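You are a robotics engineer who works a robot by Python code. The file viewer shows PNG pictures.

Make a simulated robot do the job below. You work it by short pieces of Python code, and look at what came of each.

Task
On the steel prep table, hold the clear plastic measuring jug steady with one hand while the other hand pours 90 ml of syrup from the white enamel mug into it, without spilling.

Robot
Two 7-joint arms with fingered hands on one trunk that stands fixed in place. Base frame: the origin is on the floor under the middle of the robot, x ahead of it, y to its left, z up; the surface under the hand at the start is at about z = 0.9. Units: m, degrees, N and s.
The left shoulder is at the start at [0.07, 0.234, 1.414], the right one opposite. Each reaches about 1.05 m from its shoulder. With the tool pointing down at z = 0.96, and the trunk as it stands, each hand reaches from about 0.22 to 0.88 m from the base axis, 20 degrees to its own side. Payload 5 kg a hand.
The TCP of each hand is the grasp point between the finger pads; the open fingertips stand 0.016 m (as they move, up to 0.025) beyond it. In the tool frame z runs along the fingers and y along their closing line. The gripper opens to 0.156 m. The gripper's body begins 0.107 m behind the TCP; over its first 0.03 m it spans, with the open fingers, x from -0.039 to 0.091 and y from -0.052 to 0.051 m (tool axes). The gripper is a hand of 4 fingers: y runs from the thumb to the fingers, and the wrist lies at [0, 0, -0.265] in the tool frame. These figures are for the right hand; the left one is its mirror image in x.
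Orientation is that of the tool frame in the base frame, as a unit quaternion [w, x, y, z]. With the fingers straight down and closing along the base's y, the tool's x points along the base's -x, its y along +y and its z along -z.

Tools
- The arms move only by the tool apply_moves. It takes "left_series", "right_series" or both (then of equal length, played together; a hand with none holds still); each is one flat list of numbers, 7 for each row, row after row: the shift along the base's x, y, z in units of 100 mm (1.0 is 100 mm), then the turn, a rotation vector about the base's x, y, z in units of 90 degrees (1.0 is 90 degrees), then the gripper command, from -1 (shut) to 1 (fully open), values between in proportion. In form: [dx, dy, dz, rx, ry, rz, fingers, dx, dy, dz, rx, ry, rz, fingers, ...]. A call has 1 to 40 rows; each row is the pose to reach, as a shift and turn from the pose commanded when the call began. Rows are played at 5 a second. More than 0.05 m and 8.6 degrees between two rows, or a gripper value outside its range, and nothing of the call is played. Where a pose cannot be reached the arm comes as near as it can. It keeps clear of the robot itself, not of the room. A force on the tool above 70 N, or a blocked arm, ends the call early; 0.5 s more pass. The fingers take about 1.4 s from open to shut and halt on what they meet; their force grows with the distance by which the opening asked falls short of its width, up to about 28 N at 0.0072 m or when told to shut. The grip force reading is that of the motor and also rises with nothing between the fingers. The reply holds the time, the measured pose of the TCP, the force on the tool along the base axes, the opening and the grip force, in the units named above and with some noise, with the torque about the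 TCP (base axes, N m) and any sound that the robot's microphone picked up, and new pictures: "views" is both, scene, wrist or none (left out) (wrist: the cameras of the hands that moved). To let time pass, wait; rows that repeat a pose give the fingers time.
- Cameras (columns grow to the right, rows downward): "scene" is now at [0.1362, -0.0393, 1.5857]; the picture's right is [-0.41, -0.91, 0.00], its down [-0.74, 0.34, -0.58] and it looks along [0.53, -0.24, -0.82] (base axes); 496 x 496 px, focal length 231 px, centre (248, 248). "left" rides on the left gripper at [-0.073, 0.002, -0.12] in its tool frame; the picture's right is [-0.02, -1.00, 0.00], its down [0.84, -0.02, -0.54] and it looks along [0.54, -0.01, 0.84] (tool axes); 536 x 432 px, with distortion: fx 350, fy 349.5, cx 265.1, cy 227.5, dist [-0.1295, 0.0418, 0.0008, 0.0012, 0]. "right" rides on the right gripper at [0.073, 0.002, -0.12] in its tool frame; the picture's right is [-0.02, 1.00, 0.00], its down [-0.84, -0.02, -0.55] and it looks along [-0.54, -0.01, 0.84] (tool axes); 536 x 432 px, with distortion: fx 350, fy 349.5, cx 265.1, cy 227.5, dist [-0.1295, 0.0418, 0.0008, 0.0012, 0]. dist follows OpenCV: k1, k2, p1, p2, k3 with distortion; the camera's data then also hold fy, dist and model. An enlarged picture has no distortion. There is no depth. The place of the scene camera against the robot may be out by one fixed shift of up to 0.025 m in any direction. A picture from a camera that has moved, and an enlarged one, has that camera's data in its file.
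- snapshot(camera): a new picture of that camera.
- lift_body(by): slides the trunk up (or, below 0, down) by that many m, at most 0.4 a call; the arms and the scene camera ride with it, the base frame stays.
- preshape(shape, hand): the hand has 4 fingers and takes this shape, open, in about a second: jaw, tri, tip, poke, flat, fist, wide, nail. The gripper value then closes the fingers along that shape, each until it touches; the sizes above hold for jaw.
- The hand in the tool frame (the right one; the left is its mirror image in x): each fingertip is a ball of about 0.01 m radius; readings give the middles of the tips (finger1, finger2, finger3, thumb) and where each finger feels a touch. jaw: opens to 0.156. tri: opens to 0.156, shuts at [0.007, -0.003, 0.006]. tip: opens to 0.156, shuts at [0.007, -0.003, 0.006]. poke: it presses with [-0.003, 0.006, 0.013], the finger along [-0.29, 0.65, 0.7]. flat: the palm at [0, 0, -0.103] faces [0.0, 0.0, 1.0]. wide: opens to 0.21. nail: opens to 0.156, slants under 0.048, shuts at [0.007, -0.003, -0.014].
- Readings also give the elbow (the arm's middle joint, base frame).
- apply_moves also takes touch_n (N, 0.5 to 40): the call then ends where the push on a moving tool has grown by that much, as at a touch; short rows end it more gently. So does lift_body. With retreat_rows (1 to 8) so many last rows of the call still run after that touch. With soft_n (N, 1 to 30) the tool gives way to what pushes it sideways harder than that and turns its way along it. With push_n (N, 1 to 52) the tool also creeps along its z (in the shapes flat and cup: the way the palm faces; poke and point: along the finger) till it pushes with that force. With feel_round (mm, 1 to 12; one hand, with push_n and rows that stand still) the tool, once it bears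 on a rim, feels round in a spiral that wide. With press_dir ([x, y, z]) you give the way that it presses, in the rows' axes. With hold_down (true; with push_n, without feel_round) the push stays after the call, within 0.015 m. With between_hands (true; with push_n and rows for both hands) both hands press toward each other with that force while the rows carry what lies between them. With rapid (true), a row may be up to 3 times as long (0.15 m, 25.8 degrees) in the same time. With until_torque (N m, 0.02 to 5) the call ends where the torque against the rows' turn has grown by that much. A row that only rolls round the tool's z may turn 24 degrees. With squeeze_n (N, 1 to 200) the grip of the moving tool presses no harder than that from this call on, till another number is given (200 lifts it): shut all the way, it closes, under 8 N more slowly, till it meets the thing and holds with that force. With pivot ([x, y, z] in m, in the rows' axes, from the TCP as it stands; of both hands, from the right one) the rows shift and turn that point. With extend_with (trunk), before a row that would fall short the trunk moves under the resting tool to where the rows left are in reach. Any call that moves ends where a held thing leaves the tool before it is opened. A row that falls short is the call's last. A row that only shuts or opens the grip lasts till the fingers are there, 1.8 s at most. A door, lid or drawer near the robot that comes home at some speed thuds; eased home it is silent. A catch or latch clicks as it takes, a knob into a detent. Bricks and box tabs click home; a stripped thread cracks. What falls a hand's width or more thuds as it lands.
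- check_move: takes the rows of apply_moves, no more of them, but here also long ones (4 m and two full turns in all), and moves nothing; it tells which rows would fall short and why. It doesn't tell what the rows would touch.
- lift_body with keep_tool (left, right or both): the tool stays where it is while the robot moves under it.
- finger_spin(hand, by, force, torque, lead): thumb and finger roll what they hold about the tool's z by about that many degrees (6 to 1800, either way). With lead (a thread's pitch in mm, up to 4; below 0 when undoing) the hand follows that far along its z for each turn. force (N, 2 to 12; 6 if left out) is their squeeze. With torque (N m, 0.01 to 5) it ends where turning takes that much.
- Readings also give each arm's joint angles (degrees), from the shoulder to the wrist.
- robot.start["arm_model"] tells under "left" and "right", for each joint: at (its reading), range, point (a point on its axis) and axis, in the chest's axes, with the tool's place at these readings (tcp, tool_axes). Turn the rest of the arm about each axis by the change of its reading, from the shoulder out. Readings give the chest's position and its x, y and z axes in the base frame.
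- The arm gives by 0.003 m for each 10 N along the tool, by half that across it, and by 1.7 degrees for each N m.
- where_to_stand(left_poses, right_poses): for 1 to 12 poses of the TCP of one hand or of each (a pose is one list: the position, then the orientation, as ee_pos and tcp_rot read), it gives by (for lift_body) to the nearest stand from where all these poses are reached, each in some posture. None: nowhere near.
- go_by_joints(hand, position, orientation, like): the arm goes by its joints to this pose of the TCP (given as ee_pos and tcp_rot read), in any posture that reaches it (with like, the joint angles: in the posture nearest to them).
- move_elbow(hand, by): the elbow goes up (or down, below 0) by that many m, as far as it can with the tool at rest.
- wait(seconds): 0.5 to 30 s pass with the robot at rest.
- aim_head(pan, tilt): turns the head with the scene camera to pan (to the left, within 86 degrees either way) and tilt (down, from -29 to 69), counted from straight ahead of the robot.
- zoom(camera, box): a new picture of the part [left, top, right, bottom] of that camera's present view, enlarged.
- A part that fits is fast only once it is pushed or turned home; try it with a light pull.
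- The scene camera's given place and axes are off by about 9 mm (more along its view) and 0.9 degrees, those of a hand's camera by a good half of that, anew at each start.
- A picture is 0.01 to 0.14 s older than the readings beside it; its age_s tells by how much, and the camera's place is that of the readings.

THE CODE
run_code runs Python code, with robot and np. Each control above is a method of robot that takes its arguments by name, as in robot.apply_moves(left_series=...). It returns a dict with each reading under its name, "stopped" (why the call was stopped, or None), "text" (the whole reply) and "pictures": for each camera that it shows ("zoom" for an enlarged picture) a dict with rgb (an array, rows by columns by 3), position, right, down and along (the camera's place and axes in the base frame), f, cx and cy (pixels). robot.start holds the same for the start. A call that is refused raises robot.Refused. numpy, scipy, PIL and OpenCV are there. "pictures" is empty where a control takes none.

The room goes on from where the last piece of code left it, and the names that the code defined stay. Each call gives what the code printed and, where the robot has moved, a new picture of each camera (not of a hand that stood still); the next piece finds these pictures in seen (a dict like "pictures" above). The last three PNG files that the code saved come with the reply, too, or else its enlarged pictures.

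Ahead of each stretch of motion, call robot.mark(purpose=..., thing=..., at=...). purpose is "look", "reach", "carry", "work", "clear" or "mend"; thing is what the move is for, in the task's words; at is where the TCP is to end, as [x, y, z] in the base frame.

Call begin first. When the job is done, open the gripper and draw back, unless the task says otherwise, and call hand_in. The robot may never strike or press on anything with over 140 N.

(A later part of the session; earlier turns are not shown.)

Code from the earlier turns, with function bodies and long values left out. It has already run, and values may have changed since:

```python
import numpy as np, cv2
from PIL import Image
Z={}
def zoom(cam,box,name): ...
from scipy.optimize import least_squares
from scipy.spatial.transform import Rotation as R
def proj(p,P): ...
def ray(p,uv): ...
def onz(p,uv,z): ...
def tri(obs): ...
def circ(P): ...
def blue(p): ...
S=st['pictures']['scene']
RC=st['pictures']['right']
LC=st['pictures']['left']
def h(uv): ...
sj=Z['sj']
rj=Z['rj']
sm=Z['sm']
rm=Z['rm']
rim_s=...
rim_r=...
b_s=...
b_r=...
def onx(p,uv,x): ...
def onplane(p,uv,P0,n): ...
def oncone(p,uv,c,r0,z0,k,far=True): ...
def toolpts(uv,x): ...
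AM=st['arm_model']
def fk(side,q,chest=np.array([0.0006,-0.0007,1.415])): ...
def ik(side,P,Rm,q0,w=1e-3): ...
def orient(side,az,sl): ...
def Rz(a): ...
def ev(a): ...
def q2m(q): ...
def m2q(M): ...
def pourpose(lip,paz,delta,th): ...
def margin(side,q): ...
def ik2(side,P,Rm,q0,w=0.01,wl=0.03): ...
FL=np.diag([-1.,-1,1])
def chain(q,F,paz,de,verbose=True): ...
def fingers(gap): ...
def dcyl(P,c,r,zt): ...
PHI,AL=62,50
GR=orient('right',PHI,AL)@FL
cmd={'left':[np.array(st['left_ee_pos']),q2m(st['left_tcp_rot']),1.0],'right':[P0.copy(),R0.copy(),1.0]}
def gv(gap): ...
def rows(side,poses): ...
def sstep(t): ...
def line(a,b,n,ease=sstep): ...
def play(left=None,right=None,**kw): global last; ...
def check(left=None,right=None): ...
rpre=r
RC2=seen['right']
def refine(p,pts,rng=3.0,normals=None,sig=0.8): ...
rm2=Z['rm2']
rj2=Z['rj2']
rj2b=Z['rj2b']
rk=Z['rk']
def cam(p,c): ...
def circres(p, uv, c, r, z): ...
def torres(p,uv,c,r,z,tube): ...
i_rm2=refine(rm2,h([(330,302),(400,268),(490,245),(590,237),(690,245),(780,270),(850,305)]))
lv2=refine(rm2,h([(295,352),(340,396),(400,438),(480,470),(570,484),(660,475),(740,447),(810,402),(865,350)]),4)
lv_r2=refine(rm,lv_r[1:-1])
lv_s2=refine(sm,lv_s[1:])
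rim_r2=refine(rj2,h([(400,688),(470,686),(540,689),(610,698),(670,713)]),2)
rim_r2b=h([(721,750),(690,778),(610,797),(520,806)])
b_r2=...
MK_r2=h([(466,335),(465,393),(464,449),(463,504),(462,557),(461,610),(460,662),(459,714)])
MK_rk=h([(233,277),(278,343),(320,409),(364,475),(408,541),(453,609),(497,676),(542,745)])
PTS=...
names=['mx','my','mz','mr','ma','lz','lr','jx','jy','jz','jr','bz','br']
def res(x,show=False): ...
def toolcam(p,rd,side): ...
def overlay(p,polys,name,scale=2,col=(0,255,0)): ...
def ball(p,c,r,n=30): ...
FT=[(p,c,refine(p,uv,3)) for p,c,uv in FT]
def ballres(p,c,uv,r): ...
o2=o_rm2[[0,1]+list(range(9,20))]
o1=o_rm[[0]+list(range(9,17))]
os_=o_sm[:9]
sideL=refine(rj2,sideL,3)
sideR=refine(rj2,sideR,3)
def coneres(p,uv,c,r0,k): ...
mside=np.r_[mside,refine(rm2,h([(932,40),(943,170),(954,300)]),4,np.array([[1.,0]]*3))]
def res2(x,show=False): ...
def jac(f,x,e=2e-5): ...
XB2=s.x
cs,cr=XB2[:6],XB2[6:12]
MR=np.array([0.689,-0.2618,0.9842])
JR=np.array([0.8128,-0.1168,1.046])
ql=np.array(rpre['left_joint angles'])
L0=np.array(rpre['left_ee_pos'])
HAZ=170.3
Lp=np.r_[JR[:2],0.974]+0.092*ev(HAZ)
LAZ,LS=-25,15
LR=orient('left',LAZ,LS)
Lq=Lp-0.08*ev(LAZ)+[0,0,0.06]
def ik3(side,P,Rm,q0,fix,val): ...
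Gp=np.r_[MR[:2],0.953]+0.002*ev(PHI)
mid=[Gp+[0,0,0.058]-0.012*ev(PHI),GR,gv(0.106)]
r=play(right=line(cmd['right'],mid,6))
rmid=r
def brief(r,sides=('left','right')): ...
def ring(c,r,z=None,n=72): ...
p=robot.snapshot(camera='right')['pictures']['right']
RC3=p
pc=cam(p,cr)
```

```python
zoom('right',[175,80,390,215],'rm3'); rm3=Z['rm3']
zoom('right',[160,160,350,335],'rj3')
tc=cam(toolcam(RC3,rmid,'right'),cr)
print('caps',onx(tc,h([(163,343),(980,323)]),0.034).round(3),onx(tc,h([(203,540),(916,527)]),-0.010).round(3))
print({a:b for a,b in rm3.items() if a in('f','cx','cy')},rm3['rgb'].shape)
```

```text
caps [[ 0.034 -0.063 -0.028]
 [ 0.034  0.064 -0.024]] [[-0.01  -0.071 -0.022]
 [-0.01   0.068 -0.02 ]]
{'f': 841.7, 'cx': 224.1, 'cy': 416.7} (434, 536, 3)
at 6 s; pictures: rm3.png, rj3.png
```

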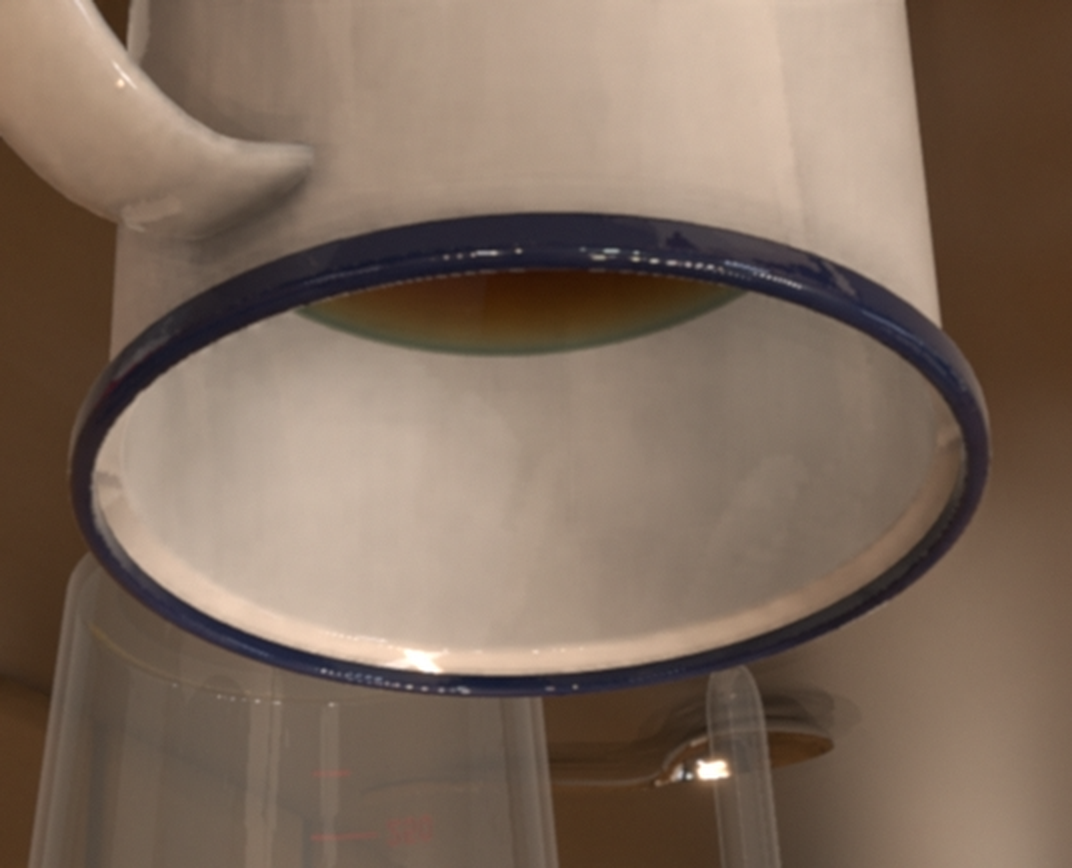

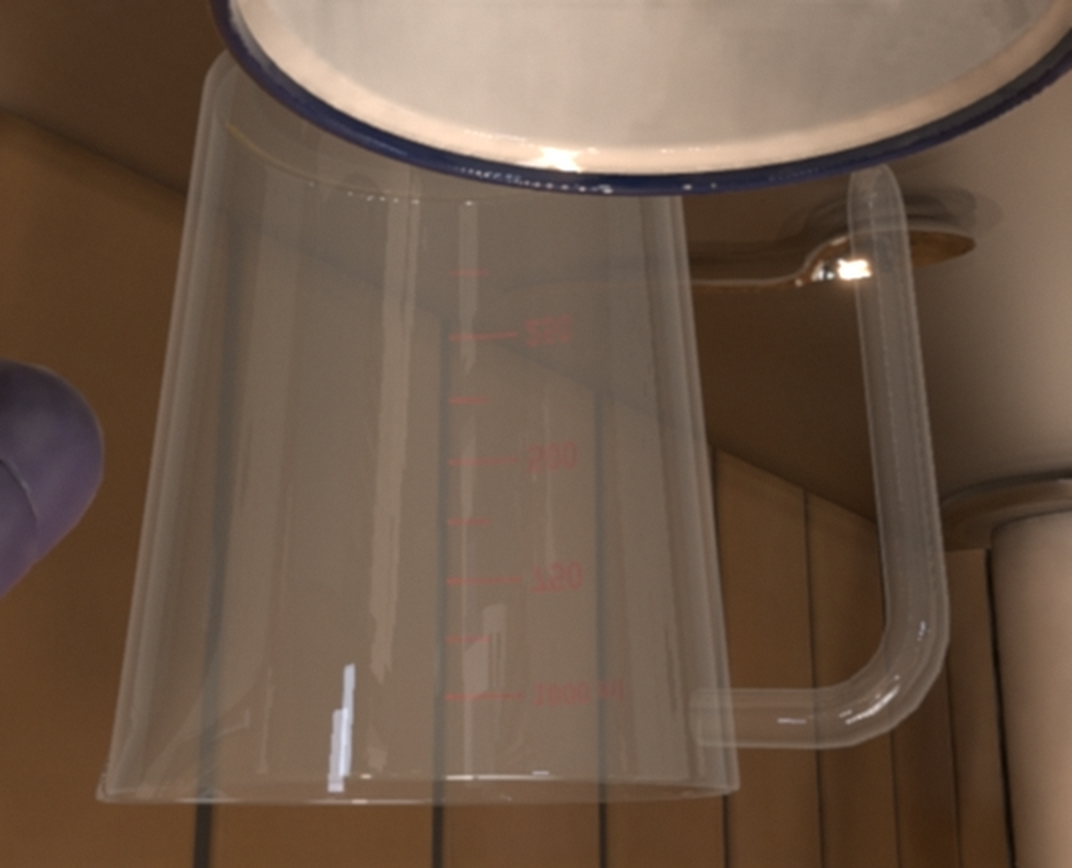

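```python
rj3=Z['rj3']
o3=refine(rm3,h([(78,420),(69,475),(90,548),(160,612),(260,660),(380,688),(520,697),(650,686),(780,652),(890,598),(965,525),(991,450),(978,385)]))
i3=refine(rm3,h([(330,297),(420,277),(520,268),(620,270),(710,283)]))
lv3=refine(rm3,h([(320,321),(370,339),(430,351),(500,355),(570,350),(640,334),(700,313),(725,302)]),4)
ms3=refine(rm3,h([(114,290),(112,335),(910,50),(922,170),(936,290)]),4,np.array([[1.,0]]*5))
sd3=refine(rj3,h([(198,120),(172,300),(142,510),(112,720),(686,230),(702,400),(717,570),(726,660)]),3,np.array([[1.,0]]*8))
def redline(p,pts,w=10,rng=5):
    a=p['rgb'].astype(float); red=a[...,0]-a[...,1]; out=[]
    for u,v in pts:
        u0=int(round(u)); vs=np.arange(int(round(v))-rng,int(round(v))+rng+1); pr=red[vs][:,u0+2:u0+2+w].mean(1); pr=np.maximum(pr-np.median(pr)-0.15*(pr.max()-np.median(pr)),0)
        out.append([u,(pr*vs).sum()/pr.sum()])
    return np.array(out)
MK_r3=redline(rj3,h([(449,273),(448,338),(448,400),(447,462),(446,522),(445,581),(445,639),(444,697)])); MK_r2=redline(rj2,MK_r2)
def torres2(p,uv,c,r,z,tube,sign):
    a=np.linspace(0,2*np.pi,1441); C=np.c_[c[0]+r*np.cos(a),c[1]+r*np.sin(a),np.full_like(a,z)]-p['position']
    d=ray(p,uv); t=d@C.T; dist=np.sqrt(np.maximum((C**2).sum(1)[None]-t**2,0)); i=dist.argmin(1); k=np.arange(len(uv))
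    sg=np.sign(np.linalg.norm(onz(p,uv,z)[:,:2]-c,axis=1)-r)
    return (sg*dist[k,i]-sign*tube)/t[k,i]*p['f']
def res3(x,show=False):
    cs,cr=x[:6],x[6:12]; v=dict(zip(names,x[12:25])); C={'s':cs,'r':cr}; m=(v['mx'],v['my']); j=(v['jx'],v['jy']); out={}
    rb,r0,kk,mo=x[-10:-6]; c1=cr+np.r_[x[-6:-3],0,0,0]; c3=cr+np.r_[x[-3:],0,0,0]; C['r']=c1
    out['prior']=np.r_[cs[:3]/0.012,cs[3:]/0.012,cr[:3]/0.004,cr[3:]/0.007,(rb-0.01)/0.0007,x[-6:]/0.0007]
    out['ft']=np.concatenate([ballres(cam(p,cr),c,uv,rb) for p,c,uv in FT])
    for n,p,c,uv,sg in (('o3',rm3,c3,o3,1),('i3',rm3,c3,i3,-1),('o2',rm2,cr,o2,1),('i2',rm2,cr,i_rm2,-1),('o1',rm,c1,o1,1),('os',sm,cs,os_,1)): out[n]=torres2(cam(p,c),uv,m,v['mr'],v['mz'],v['ma'],sg)/1.0
    for n,p,c,uv in (('l3',rm3,c3,lv3),('l2',rm2,cr,lv2),('l1',rm,c1,lv_r2),('ls',sm,cs,lv_s2)): out[n]=circres(cam(p,c),uv,m,v['lr'],v['lz'])/1.0
    for n,p,c,uv in (('js',sj,cs,rim_s),('j1',rj,c1,rim_r[:8]),('j2',rj2,cr,np.r_[rim_r2,rim_r2b])): out[n]=circres(cam(p,c),uv,j,v['jr'],v['jz'])/2
    for n,p,c,uv in (('bs',sj,cs,b_s),('b1',rj,c1,b_r),('b2',rj2b,cr,b_r2)): out[n]=circres(cam(p,c),uv,j,v['br'],v['bz'])/2
    out['side']=np.r_[coneres(cam(rj2,cr),np.r_[sideL,sideR],j,r0,kk),coneres(cam(rj3,c3),sd3,j,r0,kk)]/0.0004
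    out['mside']=np.r_[coneres(cam(rm2,cr),mside,m,mo,0),coneres(cam(rm3,c3),ms3,m,mo,0)]/0.0003
    k=25
    for n,o in PTS.items():
        out[n]=np.concatenate([(proj(cam(p,C[w] if p is not rj2 else cr),x[k:k+3])[0]-uv)/p['f']/0.002 for w,p,uv in o]); k+=3
    M=x[k:-10].reshape(-1,3); out['mk']=np.r_[(proj(cam(rj2,cr),M)-MK_r2).ravel()/0.7,(proj(cam(rj3,c3),M)-MK_r3).ravel()/0.7,(proj(cam(rk,c1),M)-MK_rk).ravel()/2]
    out['mw']=(np.linalg.norm(M[:,:2]-j,axis=1)-(r0+kk*(M[:,2]-0.91)))/0.0005
    if show: print({n:round(float(np.sqrt((o**2).mean())),2) for n,o in out.items()}); print({a:round(float(b),4) for a,b in v.items()},x[-10:].round(4)); print(x[:12].round(4)); print(x[25:k].reshape(-1,3).round(4)); print(M[:,2].round(4))
    return np.concatenate(list(out.values()))
x2=np.r_[XB2,np.zeros(6)]; x2[15]=0.0405; x2[16]=0.002; x2[14]=0.981
s=least_squares(res3,x2,jac=lambda x:jac(res3,x),x_scale=0.001,loss='soft_l1',max_nfev=20); res3(s.x,True); XB3=s.x
print(np.sqrt(np.diag(np.linalg.inv(s.jac.T@s.jac)))[:25].round(4))
```

```text
{'prior': 0.91, 'ft': 0.87, 'o3': 1.07, 'i3': 1.24, 'o2': 1.31, 'i2': 0.36, 'o1': 3.18, 'os': 0.49, 'l3': 0.32, 'l2': 0.22, 'l1': 0.46, 'ls': 0.39, 'js': 0.42, 'j1': 0.75, 'j2': 0.41, 'bs': 0.3, 'b1': 0.63, 'b2': 0.38, 'side': 0.58, 'mside': 0.48, 'timer': 0.83, 'hole': 0.07, 'hend': 0.24, 'ram': 0.3, 'mk': 0.35, 'mw': 0.12}
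{'mx': 0.6894, 'my': -0.2612, 'mz': 0.9801, 'mr': 0.0425, 'ma': 0.0014, 'lz': 0.936, 'lr': 0.0389, 'jx': 0.8144, 'jy': -0.1158, 'jz': 1.0461, 'jr': 0.0596, 'bz': 0.9011, 'br': 0.0403} [ 0.0093  0.0508  0.067   0.0408  0.0011  0.0004  0.0005  0.0001 -0.0003
 -0.0002]
[ 0.001   0.0121 -0.0024  0.0109  0.0033 -0.0213 -0.0066  0.0019 -0.0058
  0.0037  0.0006 -0.0046]
[[ 0.7909 -0.3296  0.9656]
 [ 0.5362 -0.4875  0.9094]
 [ 0.7236 -0.0998  0.9309]
 [ 0.5678 -0.2998  0.9486]]
[0.9221 0.9381 0.9536 0.9684 0.9825 0.9963 1.0096 1.0226]
[0.0039 0.0032 0.0034 0.0035 0.0041 0.0029 0.0005 0.0007 0.0011 0.0018
 0.0023 0.0016 0.0006 0.001  0.001  0.0002 0.0001 0.0011 0.0003 0.0008
 0.0013 0.0009 0.0004 0.0012 0.0002]
at 6 s; pictures: none, as the robot has not moved
```

```python
cs,cr=XB3[:6],XB3[6:12]
MR=np.array([0.6893,-0.2613,0.982]); JR=np.array([0.814,-0.116,1.046])
Gp=np.r_[MR[:2],0.955]+0.001*ev(PHI)
robot.mark(purpose='reach',thing='white enamel mug',at=[float(x) for x in Gp])
r=play(right=line(cmd['right'],[Gp,GR,cmd['right'][2]],5,ease=lambda t:t),touch_n=4); brief(r,('right',))
if not r['stopped']:
    g0=r
    Z['pre']=robot.snapshot(camera='right')['pictures']['right']
    r=play(right=[[Gp,GR,-1.0]]*2,squeeze_n=20); print(r['text']); rgrasp=r
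zoom('scene',[205,175,285,255],'sg')
```

```text
t 8.9 stopped None
right [0.6889, -0.2586, 0.956] [0.294, -0.483, 0.806, 0.175] F [0.1, -1.3, -0.4] T [-0.01, -0.01, -0.01] gap 0.1028 0.0 [45.9, 60.6, -68.6, 75.3, -64.8, 46.5, 18.5] [0.22, -0.5252, 1.2843]
time_s: 11.0
left_ee_pos: [0.5791, 0.0639, 1.319]
left_tcp_rot: [0.0, 0.0, 1.0, 0.0]
left_ft_force: [0.1, -0.3, 0.1]
left_mean force: [0.05, -0.05, 0.01]
left_wrist_torque: [-0.01, 0.01, 0.01]
left_finger_gap: 0.1557
left_gripper_force: 0.1
left_shape: jaw
left_fingertips: [[-0.0213, 0.0881, 0.0059], [0.0221, 0.0876, 0.0069], [0.022, -0.0874, 0.0066], [-0.0222, -0.0874, 0.006]]
left_joint angles: [95.9, 35.4, -76.0, 88.4, -85.5, 107.5, -35.8]
left_elbow: [0.3728, 0.4127, 1.452]
right_ee_pos: [0.6888, -0.2589, 0.9562]
right_tcp_rot: [0.292, -0.483, 0.807, 0.173]
right_ft_force: [-0.3, 0.1, -1.1]
right_mean force: [-0.14, 0.08, 0.07]
right_wrist_torque: [-0.09, 0.03, 0.01]
right_finger_gap: 0.0687
right_gripper_force: 19.7
right_shape: jaw
right_fingertips: [[0.0223, 0.0461, 0.0056], [-0.0219, 0.0408, 0.0057], [-0.0221, -0.0402, 0.0053], [0.0218, -0.0457, 0.0055]]
right_touch: [[0.0205, 0.039, 0.0074], [-0.0194, 0.0358, 0.0024], [-0.0191, -0.0351, 0.0024], [0.0205, -0.0392, 0.0069]]
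right_joint angles: [46.0, 60.6, -68.6, 75.4, -65.0, 46.5, 18.7]
right_elbow: [0.2199, -0.5236, 1.2851]
right joints allow a turn about the tool's z of: [160.0, -190.0]
trunk travel left (down, up): [-0.8, 0.14]
chest position: [-0.0003, -0.0003, 1.4155]
chest axes: [[1.0, 0.0, -0.0001], [0.0, 1.0, 0.0001], [0.0001, -0.0001, 1.0]]
head pan, tilt: [-24.4, 54.6]
at 11 s; pictures: scene, right, sg.png
```

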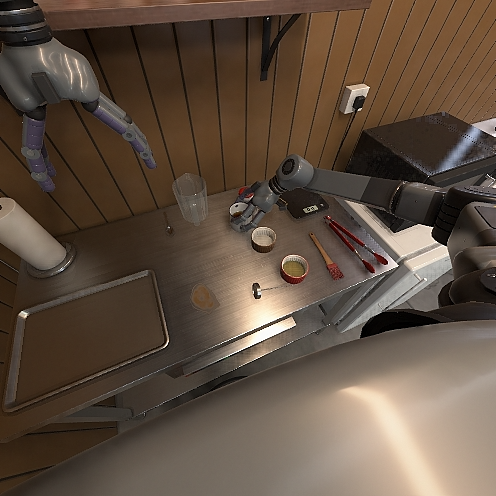

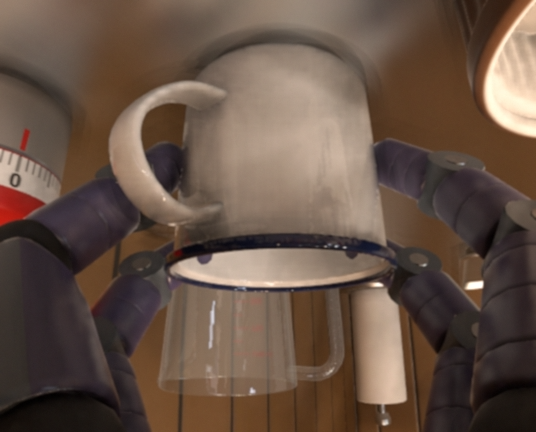

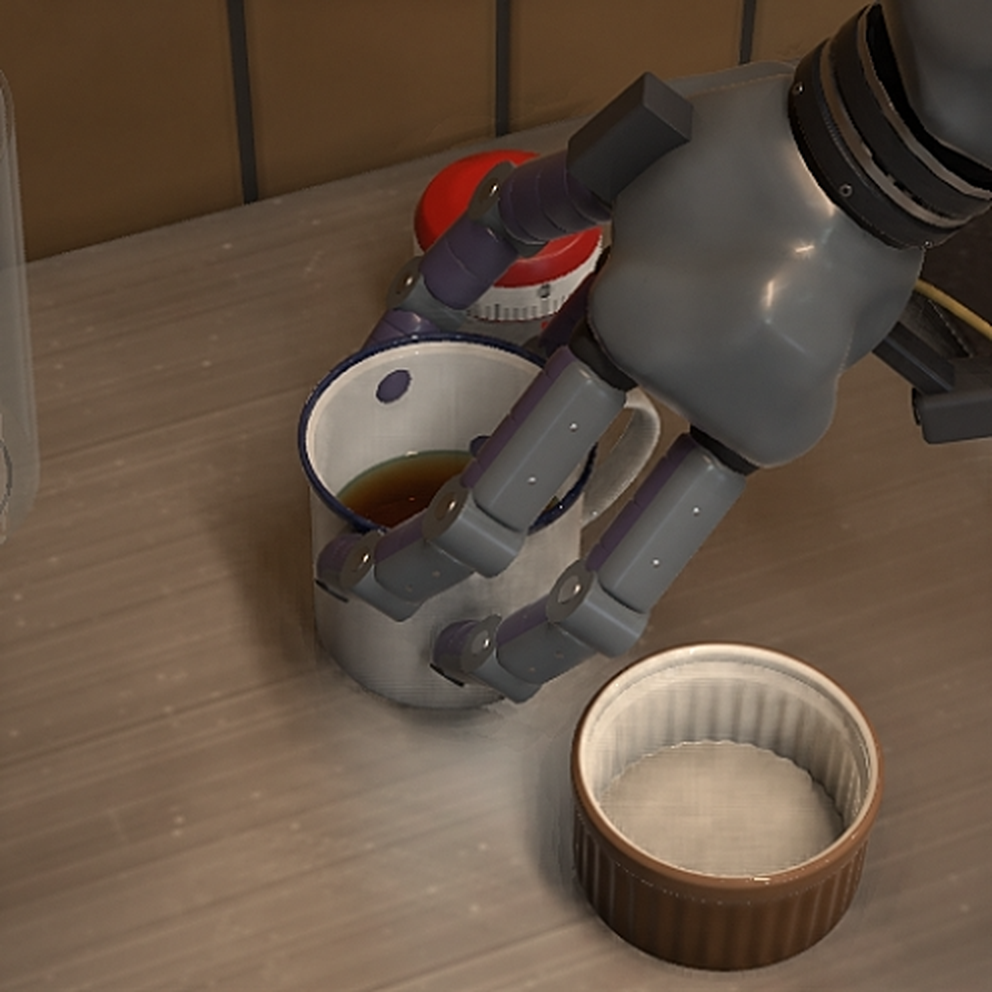

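```python
Z['grasp']=seen['right']
HAZ=170.3; Lp=np.r_[JR[:2],0.976]+0.091*ev(HAZ)
ql=np.array(rgrasp['left_joint angles'])
for LAZ,LS in ((-18,22),(-25,22)):
  LR=orient('left',LAZ,LS)@FL; Lq=Lp-0.09*ev(LAZ)+[0,0,0.06]
  q1=np.array([61,38,-110,104,-39,-52,24.])
  for v3 in (-80,-95,-110,-120):
    q1,e_=ik3('left',Lq,LR,q1,2,v3); q2,e2=ik2('left',Lp,LR,q1)
    F_=[fk('left',ql+(q1-ql)*t) for t in np.linspace(0,1,11)]; PP=np.array([f[0] for f in F_]); d=(Lq-L0)/np.linalg.norm(Lq-L0); v=PP-L0
    rp=fk('right',np.array(rgrasp['right_joint angles']))[2]; seg=np.r_[np.linspace(rp[3],rp[5],20),np.linspace(rp[5],Gp,20)]
    tips=np.concatenate([f[0]+np.array([[0,0.097,0],[0,-0.097,0],[0,0,0],[-0.09,0,-0.12]])@f[1].T for f in F_])
    print(LAZ,q1.round(),q2.round(),round(e_,3),'off',np.linalg.norm(v-(v@d)[:,None]*d,axis=1).max().round(3),'maxx',tips[:,0].max().round(2),'d right',np.linalg.norm(tips[:,None]-seg[None],axis=2).min().round(3),'d jug',dcyl(tips,JR[:2],0.10,1.046).min().round(3))
print(PP.round(2))
```

```text
-18 [ 32.  33. -80. 107. -31. -55.  -6.] [ 34.  22. -77.  85. -33. -44.  -3.] 0.0 off 0.237 maxx 0.72 d right 0.138 d jug 0.081
-18 [ 47.  35. -95. 108. -27. -59.   5.] [ 42.  24. -87.  85. -31. -46.   5.] 0.0 off 0.228 maxx 0.72 d right 0.135 d jug 0.072
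-18 [  62.   34. -110.  109.  -23.  -62.   16.] [ 49.  24. -95.  85. -28. -48.  11.] 0.0 off 0.228 maxx 0.72 d right 0.132 d jug 0.064
-18 [  72.   32. -120.  109.  -20.  -64.   24.] [ 52.  24. -99.  86. -27. -49.  14.] 0.0 off 0.232 maxx 0.71 d right 0.129 d jug 0.058
-25 [ 34.  38. -80. 109. -29. -46.  -7.] [ 35.  25. -77.  86. -32. -35.  -5.] 0.0 off 0.218 maxx 0.72 d right 0.156 d jug 0.079
-25 [ 49.  40. -95. 109. -28. -49.   5.] [ 43.  27. -86.  86. -31. -37.   4.] 0.0 off 0.206 maxx 0.72 d right 0.154 d jug 0.071
-25 [  63.   40. -110.  109.  -26.  -51.   16.] [ 49.  28. -94.  86. -30. -39.  11.] 0.0 off 0.202 maxx 0.72 d right 0.152 d jug 0.063
-25 [  73.   37. -120.  109.  -25.  -53.   23.] [ 53.  28. -99.  86. -30. -40.  14.] 0.0 off 0.204 maxx 0.71 d right 0.15 d jug 0.057
[[ 0.58  0.06  1.32]
 [ 0.58 -0.01  1.28]
 [ 0.57 -0.07  1.25]
 [ 0.56 -0.13  1.23]
 [ 0.56 -0.17  1.22]
 [ 0.57 -0.2   1.21]
 [ 0.59 -0.21  1.2 ]
 [ 0.61 -0.2   1.17]
 [ 0.63 -0.17  1.14]
 [ 0.65 -0.13  1.09]
 [ 0.64 -0.06  1.04]]
at 11 s; pictures: none, as the robot has not moved
```

```python
LRq=orient('left',-38,22)@FL; Lq=Lp-0.10*ev(-28)+[0,0,0.06]
q1,e_=ik3('left',Lq,LRq,np.array([49,40,-95,109,-28,-49,5.]),2,-92)
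F_=[fk('left',ql+(q1-ql)*t) for t in np.linspace(0,1,11)]; PP=np.array([f[0] for f in F_]); d=(Lq-L0)/np.linalg.norm(Lq-L0); v=PP-L0
tips=np.concatenate([f[0]+np.array([[0,0.097,0],[0,-0.097,0],[0,0,0],[-0.09,0,-0.12]])@f[1].T for f in F_])
off=np.linalg.norm(v-(v@d)[:,None]*d,axis=1).max()
print(q1.round(),e_,off,np.linalg.norm(tips[:,None]-seg[None],axis=2).min().round(3),dcyl(tips,JR[:2],0.10,1.046).min().round(3))
LR=orient('left',-22,22)@FL
q=q1
for p,r_,g in line([Lq,LRq,1],[Lp,LR,0],4): q,e2=ik2('left',p,r_,q); print(q.round(),round(e2,3))
if off<0.19 and e_<0.01:
    robot.mark(purpose='reach',thing='clear plastic measuring jug',at=[float(x) for x in Lp])
    r=robot.go_by_joints(hand='left',position=[float(x) for x in Lq],orientation=[float(x) for x in m2q(LRq)],like=[float(x) for x in q1])
    brief(r); lpre=r; cmd['left']=[Lq.copy(),LRq.copy(),1.0]
```

```text
[ 48.  48. -92. 109. -31. -29.   2.] 5.767257098770859e-13 0.1668463348654098 0.189 0.068
[ 42.  44. -86. 106. -29. -31.  -3.] 0.0
[ 37.  36. -81.  99. -29. -35.  -5.] 0.0
[ 34.  27. -77.  90. -31. -38.  -5.] 0.0
[ 33.  23. -75.  85. -33. -38.  -6.] 0.0
t 15.7 stopped None
left [0.6355, -0.0543, 1.0367] [0.184, 0.784, -0.27, 0.528] F [-0.2, -0.9, -0.7] T [0.02, -0.01, 0.0] gap 0.1557 0.1 [45.5, 47.3, -89.4, 109.1, -29.3, -28.7, -0.2] [0.2556, 0.4686, 1.2309]
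right [0.6898, -0.2617, 0.955] [0.292, -0.484, 0.807, 0.173] F [-0.1, -0.2, 1.1] T [-0.16, 0.04, -0.05] gap 0.0684 20.4 [46.3, 60.8, -68.8, 75.5, -65.0, 46.7, 18.9] [0.2186, -0.528, 1.2875]
at 16 s; hardest press of base, trunk or arm so far: 42 N; pictures: scene, left
```

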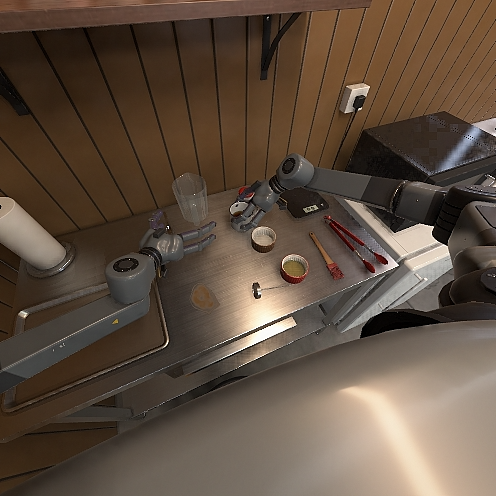

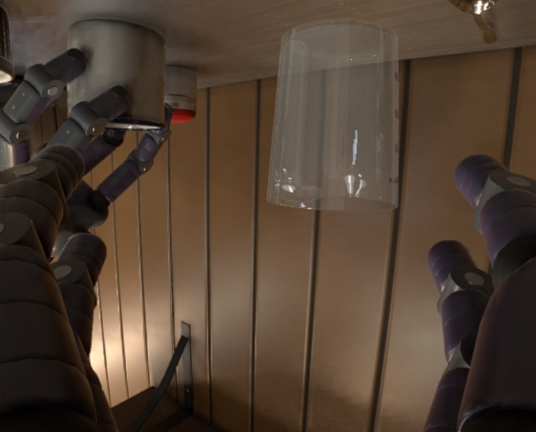

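```python
print(lpre['text'])
S2=seen['scene']; LC2=seen['left']
a=S['rgb'].astype(float); b=S2['rgb'].astype(float)
Image.fromarray(cv2.resize(np.clip(np.abs(a-b)*4,0,255).astype(np.uint8),None,fx=2,fy=2)).save('diff.png')
zoom('left',[255,5,420,225],'lj')
zoom('scene',[130,160,290,280],'sg')
```

```text
time_s: 15.7
left_ee_pos: [0.6355, -0.0543, 1.0367]
left_tcp_rot: [0.184, 0.784, -0.27, 0.528]
left_ft_force: [-0.2, -0.9, -0.7]
left_wrist_torque: [0.02, -0.01, 0.0]
left_finger_gap: 0.1557
left_gripper_force: 0.1
left_shape: jaw
left_fingertips: [[-0.0213, 0.0881, 0.0059], [0.0221, 0.0876, 0.0069], [0.022, -0.0874, 0.0066], [-0.0222, -0.0874, 0.006]]
left_joint angles: [45.5, 47.3, -89.4, 109.1, -29.3, -28.7, -0.2]
left_elbow: [0.2556, 0.4686, 1.2309]
right_ee_pos: [0.6898, -0.2617, 0.955]
right_tcp_rot: [0.292, -0.484, 0.807, 0.173]
right_ft_force: [-0.1, -0.2, 1.1]
right_wrist_torque: [-0.16, 0.04, -0.05]
right_finger_gap: 0.0684
right_gripper_force: 20.4
right_shape: jaw
right_fingertips: [[0.0223, 0.0461, 0.0056], [-0.0229, 0.0403, 0.0058], [-0.0221, -0.0402, 0.0053], [0.0218, -0.0457, 0.0055]]
right_touch: [[0.0211, 0.0383, 0.0068], [-0.0187, 0.0351, 0.0032], [-0.0192, -0.035, 0.0034], [0.0211, -0.0388, 0.0072]]
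right_joint angles: [46.3, 60.8, -68.8, 75.5, -65.0, 46.7, 18.9]
right_elbow: [0.2186, -0.528, 1.2875]
the left forearm leant on something, up to 51 N
trunk travel left (down, up): [-0.8, 0.14]
chest position: [0.0005, 0.0002, 1.4149]
chest axes: [[1.0, 0.0, -0.0002], [0.0, 1.0, 0.0001], [0.0002, -0.0001, 1.0]]
head pan, tilt: [-24.4, 54.6]
hardest press of base, trunk or arm so far: 42 N
at 16 s; hardest press of base, trunk or arm so far: 42 N; pictures: diff.png, lj.png, sg.png
```

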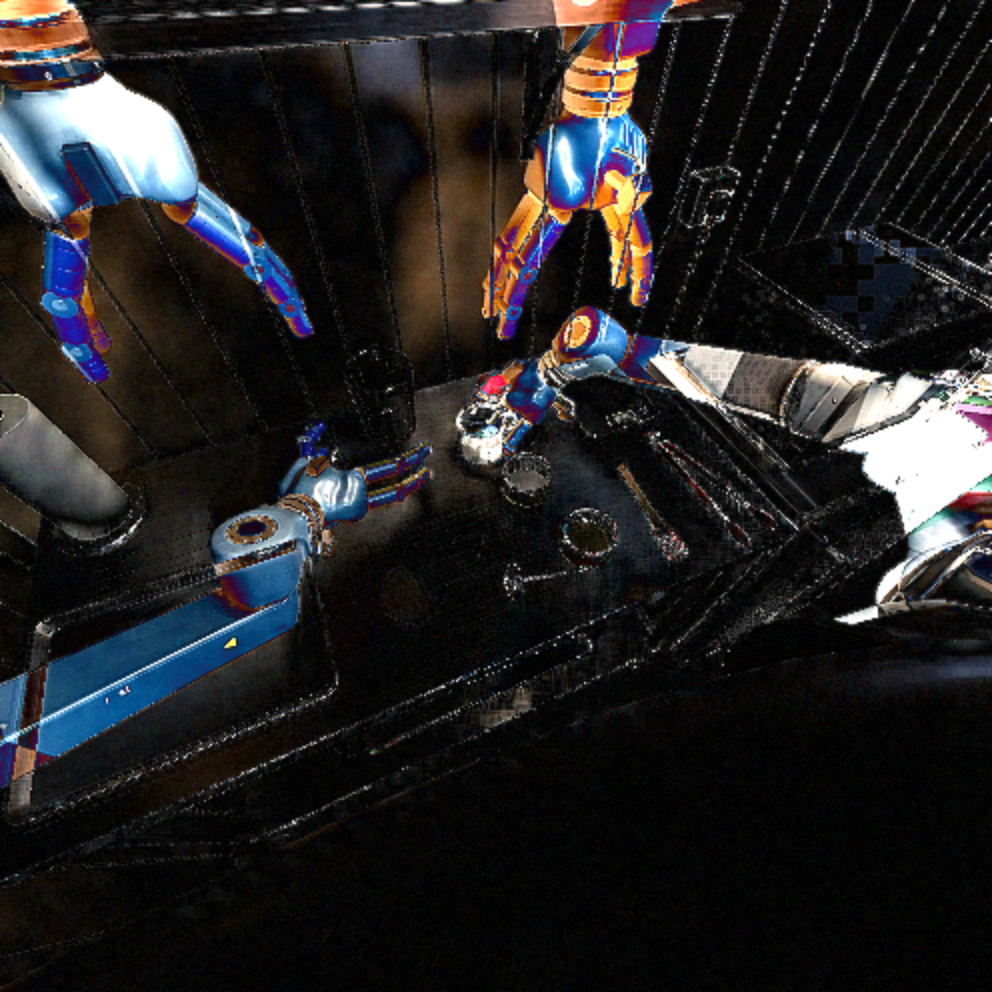

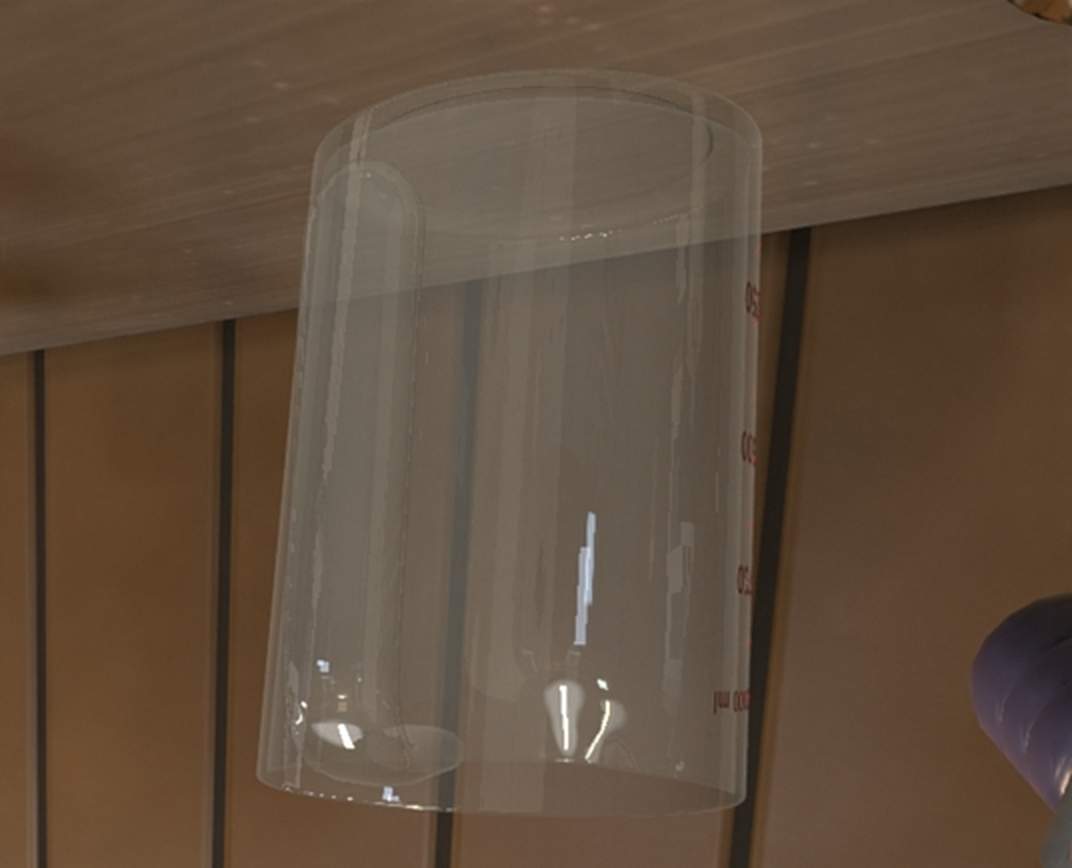

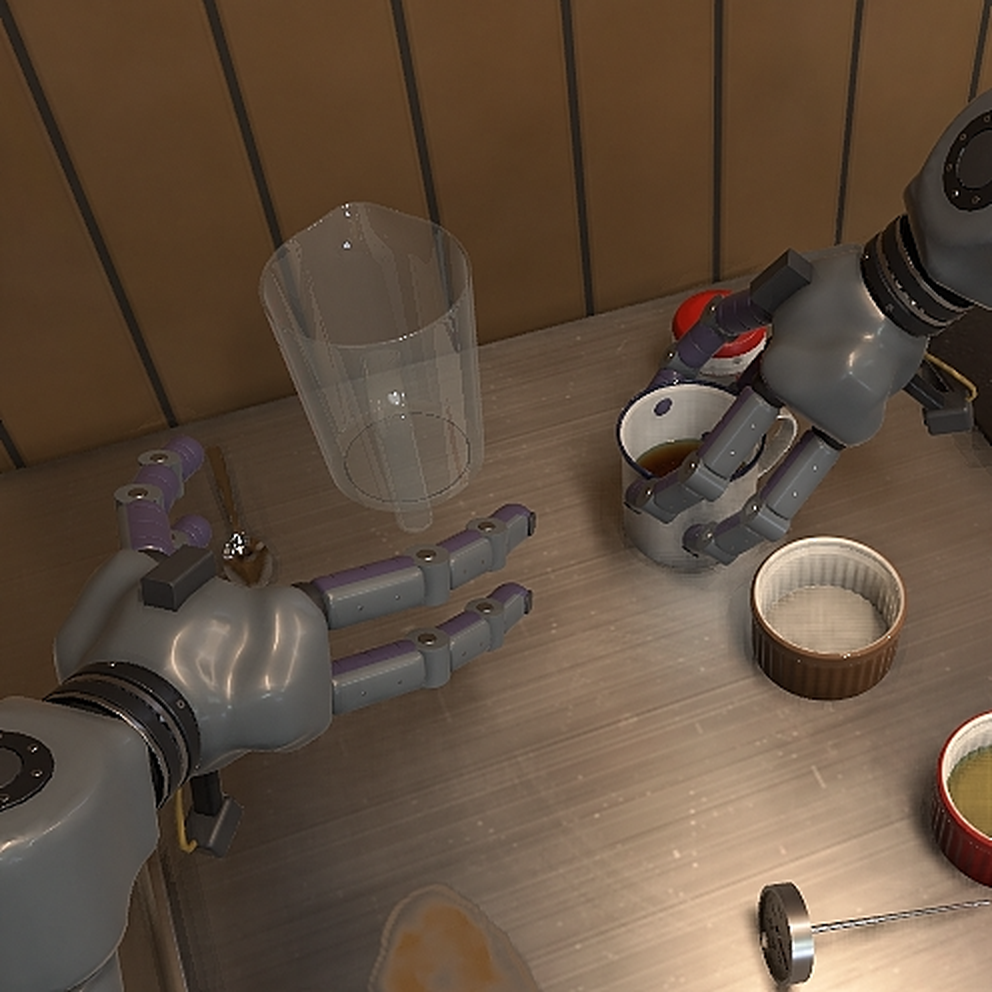

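```python
print(onx(cam(rj2,cr),h([(950,715),(952,850)]),0.90).round(3), onx(cam(RC2,cr),[(333,260),(338,400)],0.90).round(3))
print(onx(cam(rj2,cr),h([(950,715)]),0.91).round(3))
print('floor line',onz(LC,[(157,250),(170,340),(178,390)],0.0).round(3))
print('scene',onz(cam(S2,cs),[(22,258),(16,300)],0.9).round(3))
F_=[fk('left',ql+(np.array(lpre['left_joint angles'])-ql)*t) for t in np.linspace(0,1,6)]
print([f[2][3].round(3).tolist() for f in F_])
Image.fromarray(cv2.resize(LC['rgb'],None,fx=2,fy=2)).save('lc.png')
zoom('scene',[0,130,200,400],'sg')
```

```text
[[0.9   0.5   0.898]
 [0.9   0.487 0.975]] [[0.9   0.503 0.926]
 [0.9   0.482 1.286]]
[[0.91  0.531 0.891]]
floor line [[-0.435  0.602  0.   ]
 [-1.155  0.632 -0.   ]
 [-1.733  0.656  0.   ]]
scene [[0.84  0.496 0.9  ]
 [0.671 0.494 0.9  ]]
[[0.373, 0.411, 1.454], [0.367, 0.423, 1.4], [0.352, 0.435, 1.349], [0.328, 0.447, 1.302], [0.296, 0.458, 1.263], [0.258, 0.469, 1.231]]
at 16 s; hardest press of base, trunk or arm so far: 42 N; pictures: lc.png, sg.png
```

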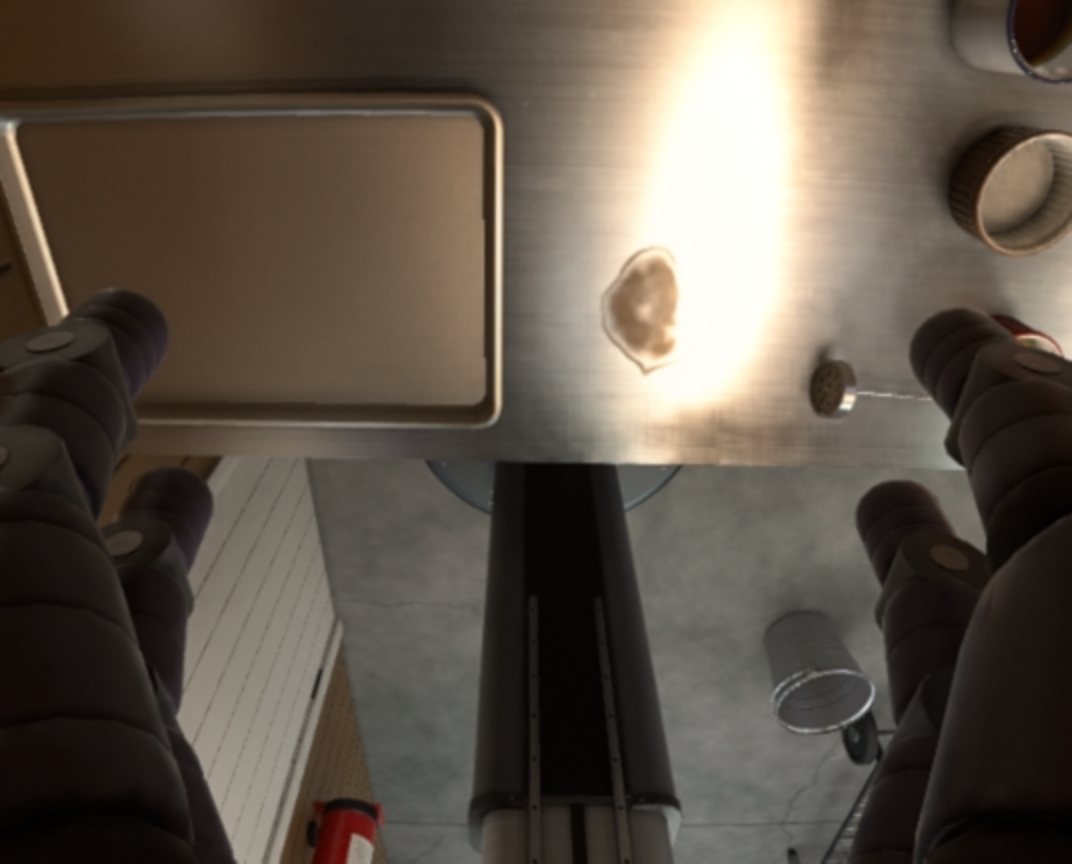

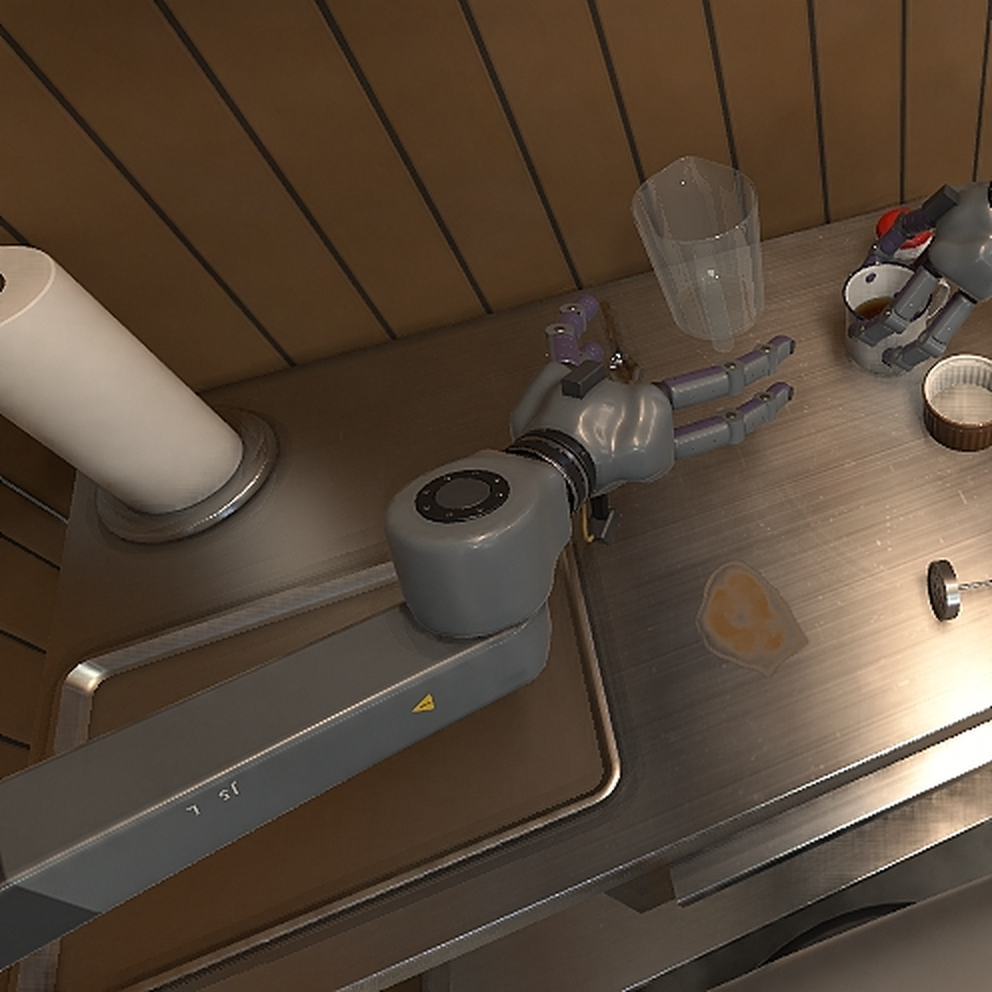

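```python
def frames(side,q):
    m=AM[side]; T=np.eye(4); ax=[]
    for i in range(7):
        a=np.array(m['axis'][i]); p=np.array(m['point'][i]); ax.append(T[:3,:3]@a)
        Ri=R.from_rotvec(a/np.linalg.norm(a)*np.radians(q[i]-m['at'][i])).as_matrix(); Ti=np.eye(4); Ti[:3,:3]=Ri; Ti[:3,3]=p-Ri@p; T=T@Ti
    return np.array(ax)
pc=cam(S2,cs); pol=[]
for side in('left','right'):
    q=np.array(lpre[side+'_joint angles']); _,_,pts=fk(side,q); ax=frames(side,q); print(side,pts.round(3).tolist(),'ax5',ax[4].round(2),'ax6',ax[5].round(2))
    pol.append(pts[5]+np.arange(-0.14,0.141,0.02)[:,None]*ax[5]); pol.append(np.linspace(pts[4],pts[5],8))
zl=zoom('scene',[60,220,200,360],'wl'); zr=zoom('scene',[255,115,395,255],'wr')
for z_,nm in((zl,'wl.png'),(zr,'wr.png')): overlay(z_,[proj(cam(z_,cs),P) for P in pol],nm)
```

```text
left [[0.07, 0.156, 1.415], [0.07, 0.233, 1.415], [0.121, 0.31, 1.365], [0.258, 0.469, 1.231], [0.325, 0.365, 1.167], [0.444, 0.097, 1.137], [0.484, 0.065, 1.117]] ax5 [-0.34  0.88  0.32] ax6 [-0.3   0.23 -0.93]
right [[0.07, -0.158, 1.415], [0.07, -0.234, 1.415], [0.108, -0.326, 1.38], [0.222, -0.526, 1.287], [0.348, -0.527, 1.228], [0.61, -0.41, 1.161], [0.627, -0.379, 1.119]] ax5 [ 0.9   0.22 -0.38] ax6 [0.06 0.79 0.6 ]
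at 16 s; hardest press of base, trunk or arm so far: 42 N; pictures: wl.png, wr.png
```

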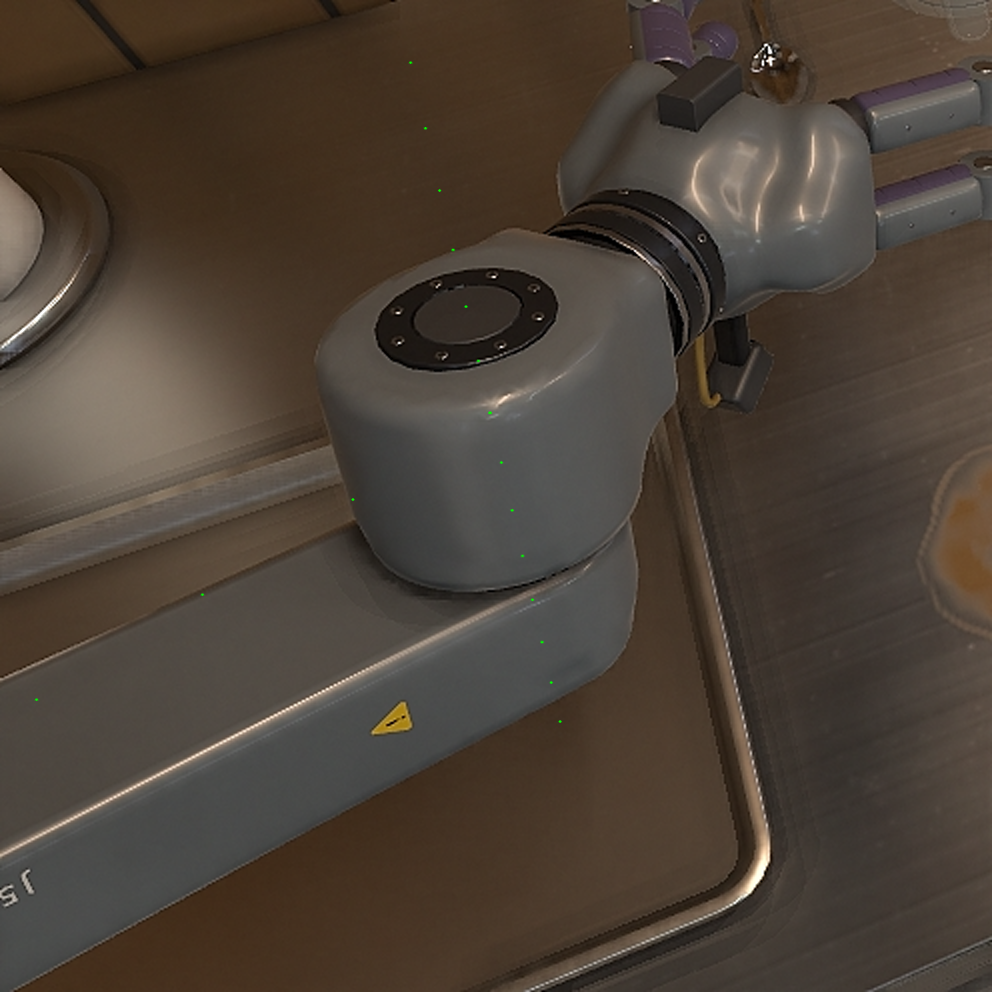

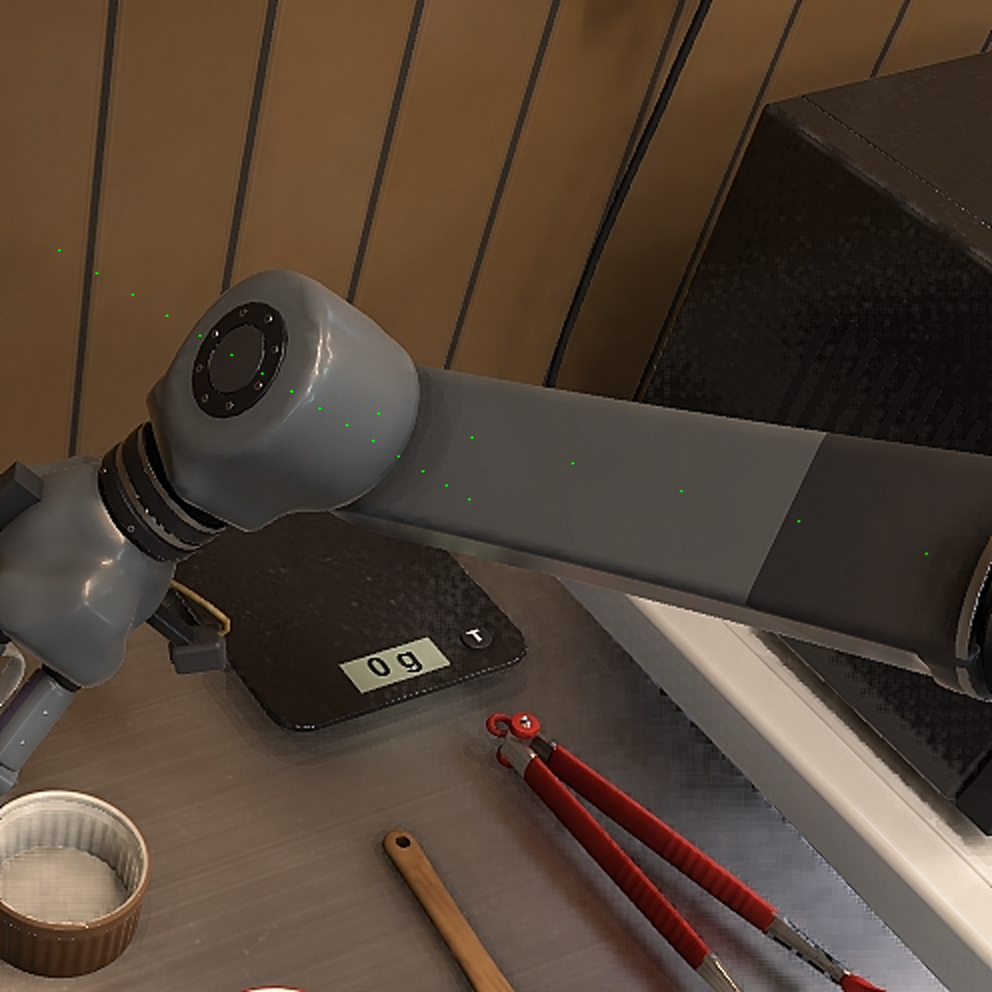

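```python
zoom('left',[10,130,160,290],'la'); zoom('left',[410,135,536,295],'lb')
for k in('la','lb'):
    t=toolcam(Z[k],lpre,'left'); overlay(t,[ball(t,np.array(c),0.0093) for c in lpre['left_fingertips']],k+'.png')
a=zoom('left',[90,305,220,432],'lsh'); b=zoom('scene',[240,0,380,100],'ssh')
A=np.clip(a['rgb'].astype(float)*1.8,0,255).astype(np.uint8); B=np.clip(b['rgb'].astype(float)*1.5,0,255).astype(np.uint8)
print(A.shape,B.shape)
C=np.zeros((496,536+496,3),np.uint8); C[:A.shape[0],:A.shape[1]]=A; C[:B.shape[0],536:536+B.shape[1]]=B
import os; os.remove('lsh.png'); os.remove('ssh.png'); Image.fromarray(C).save('sh.png')
```

```text
(434, 536, 3) (496, 496, 3)
at 16 s; hardest press of base, trunk or arm so far: 42 N; pictures: la.png, lb.png, sh.png
```

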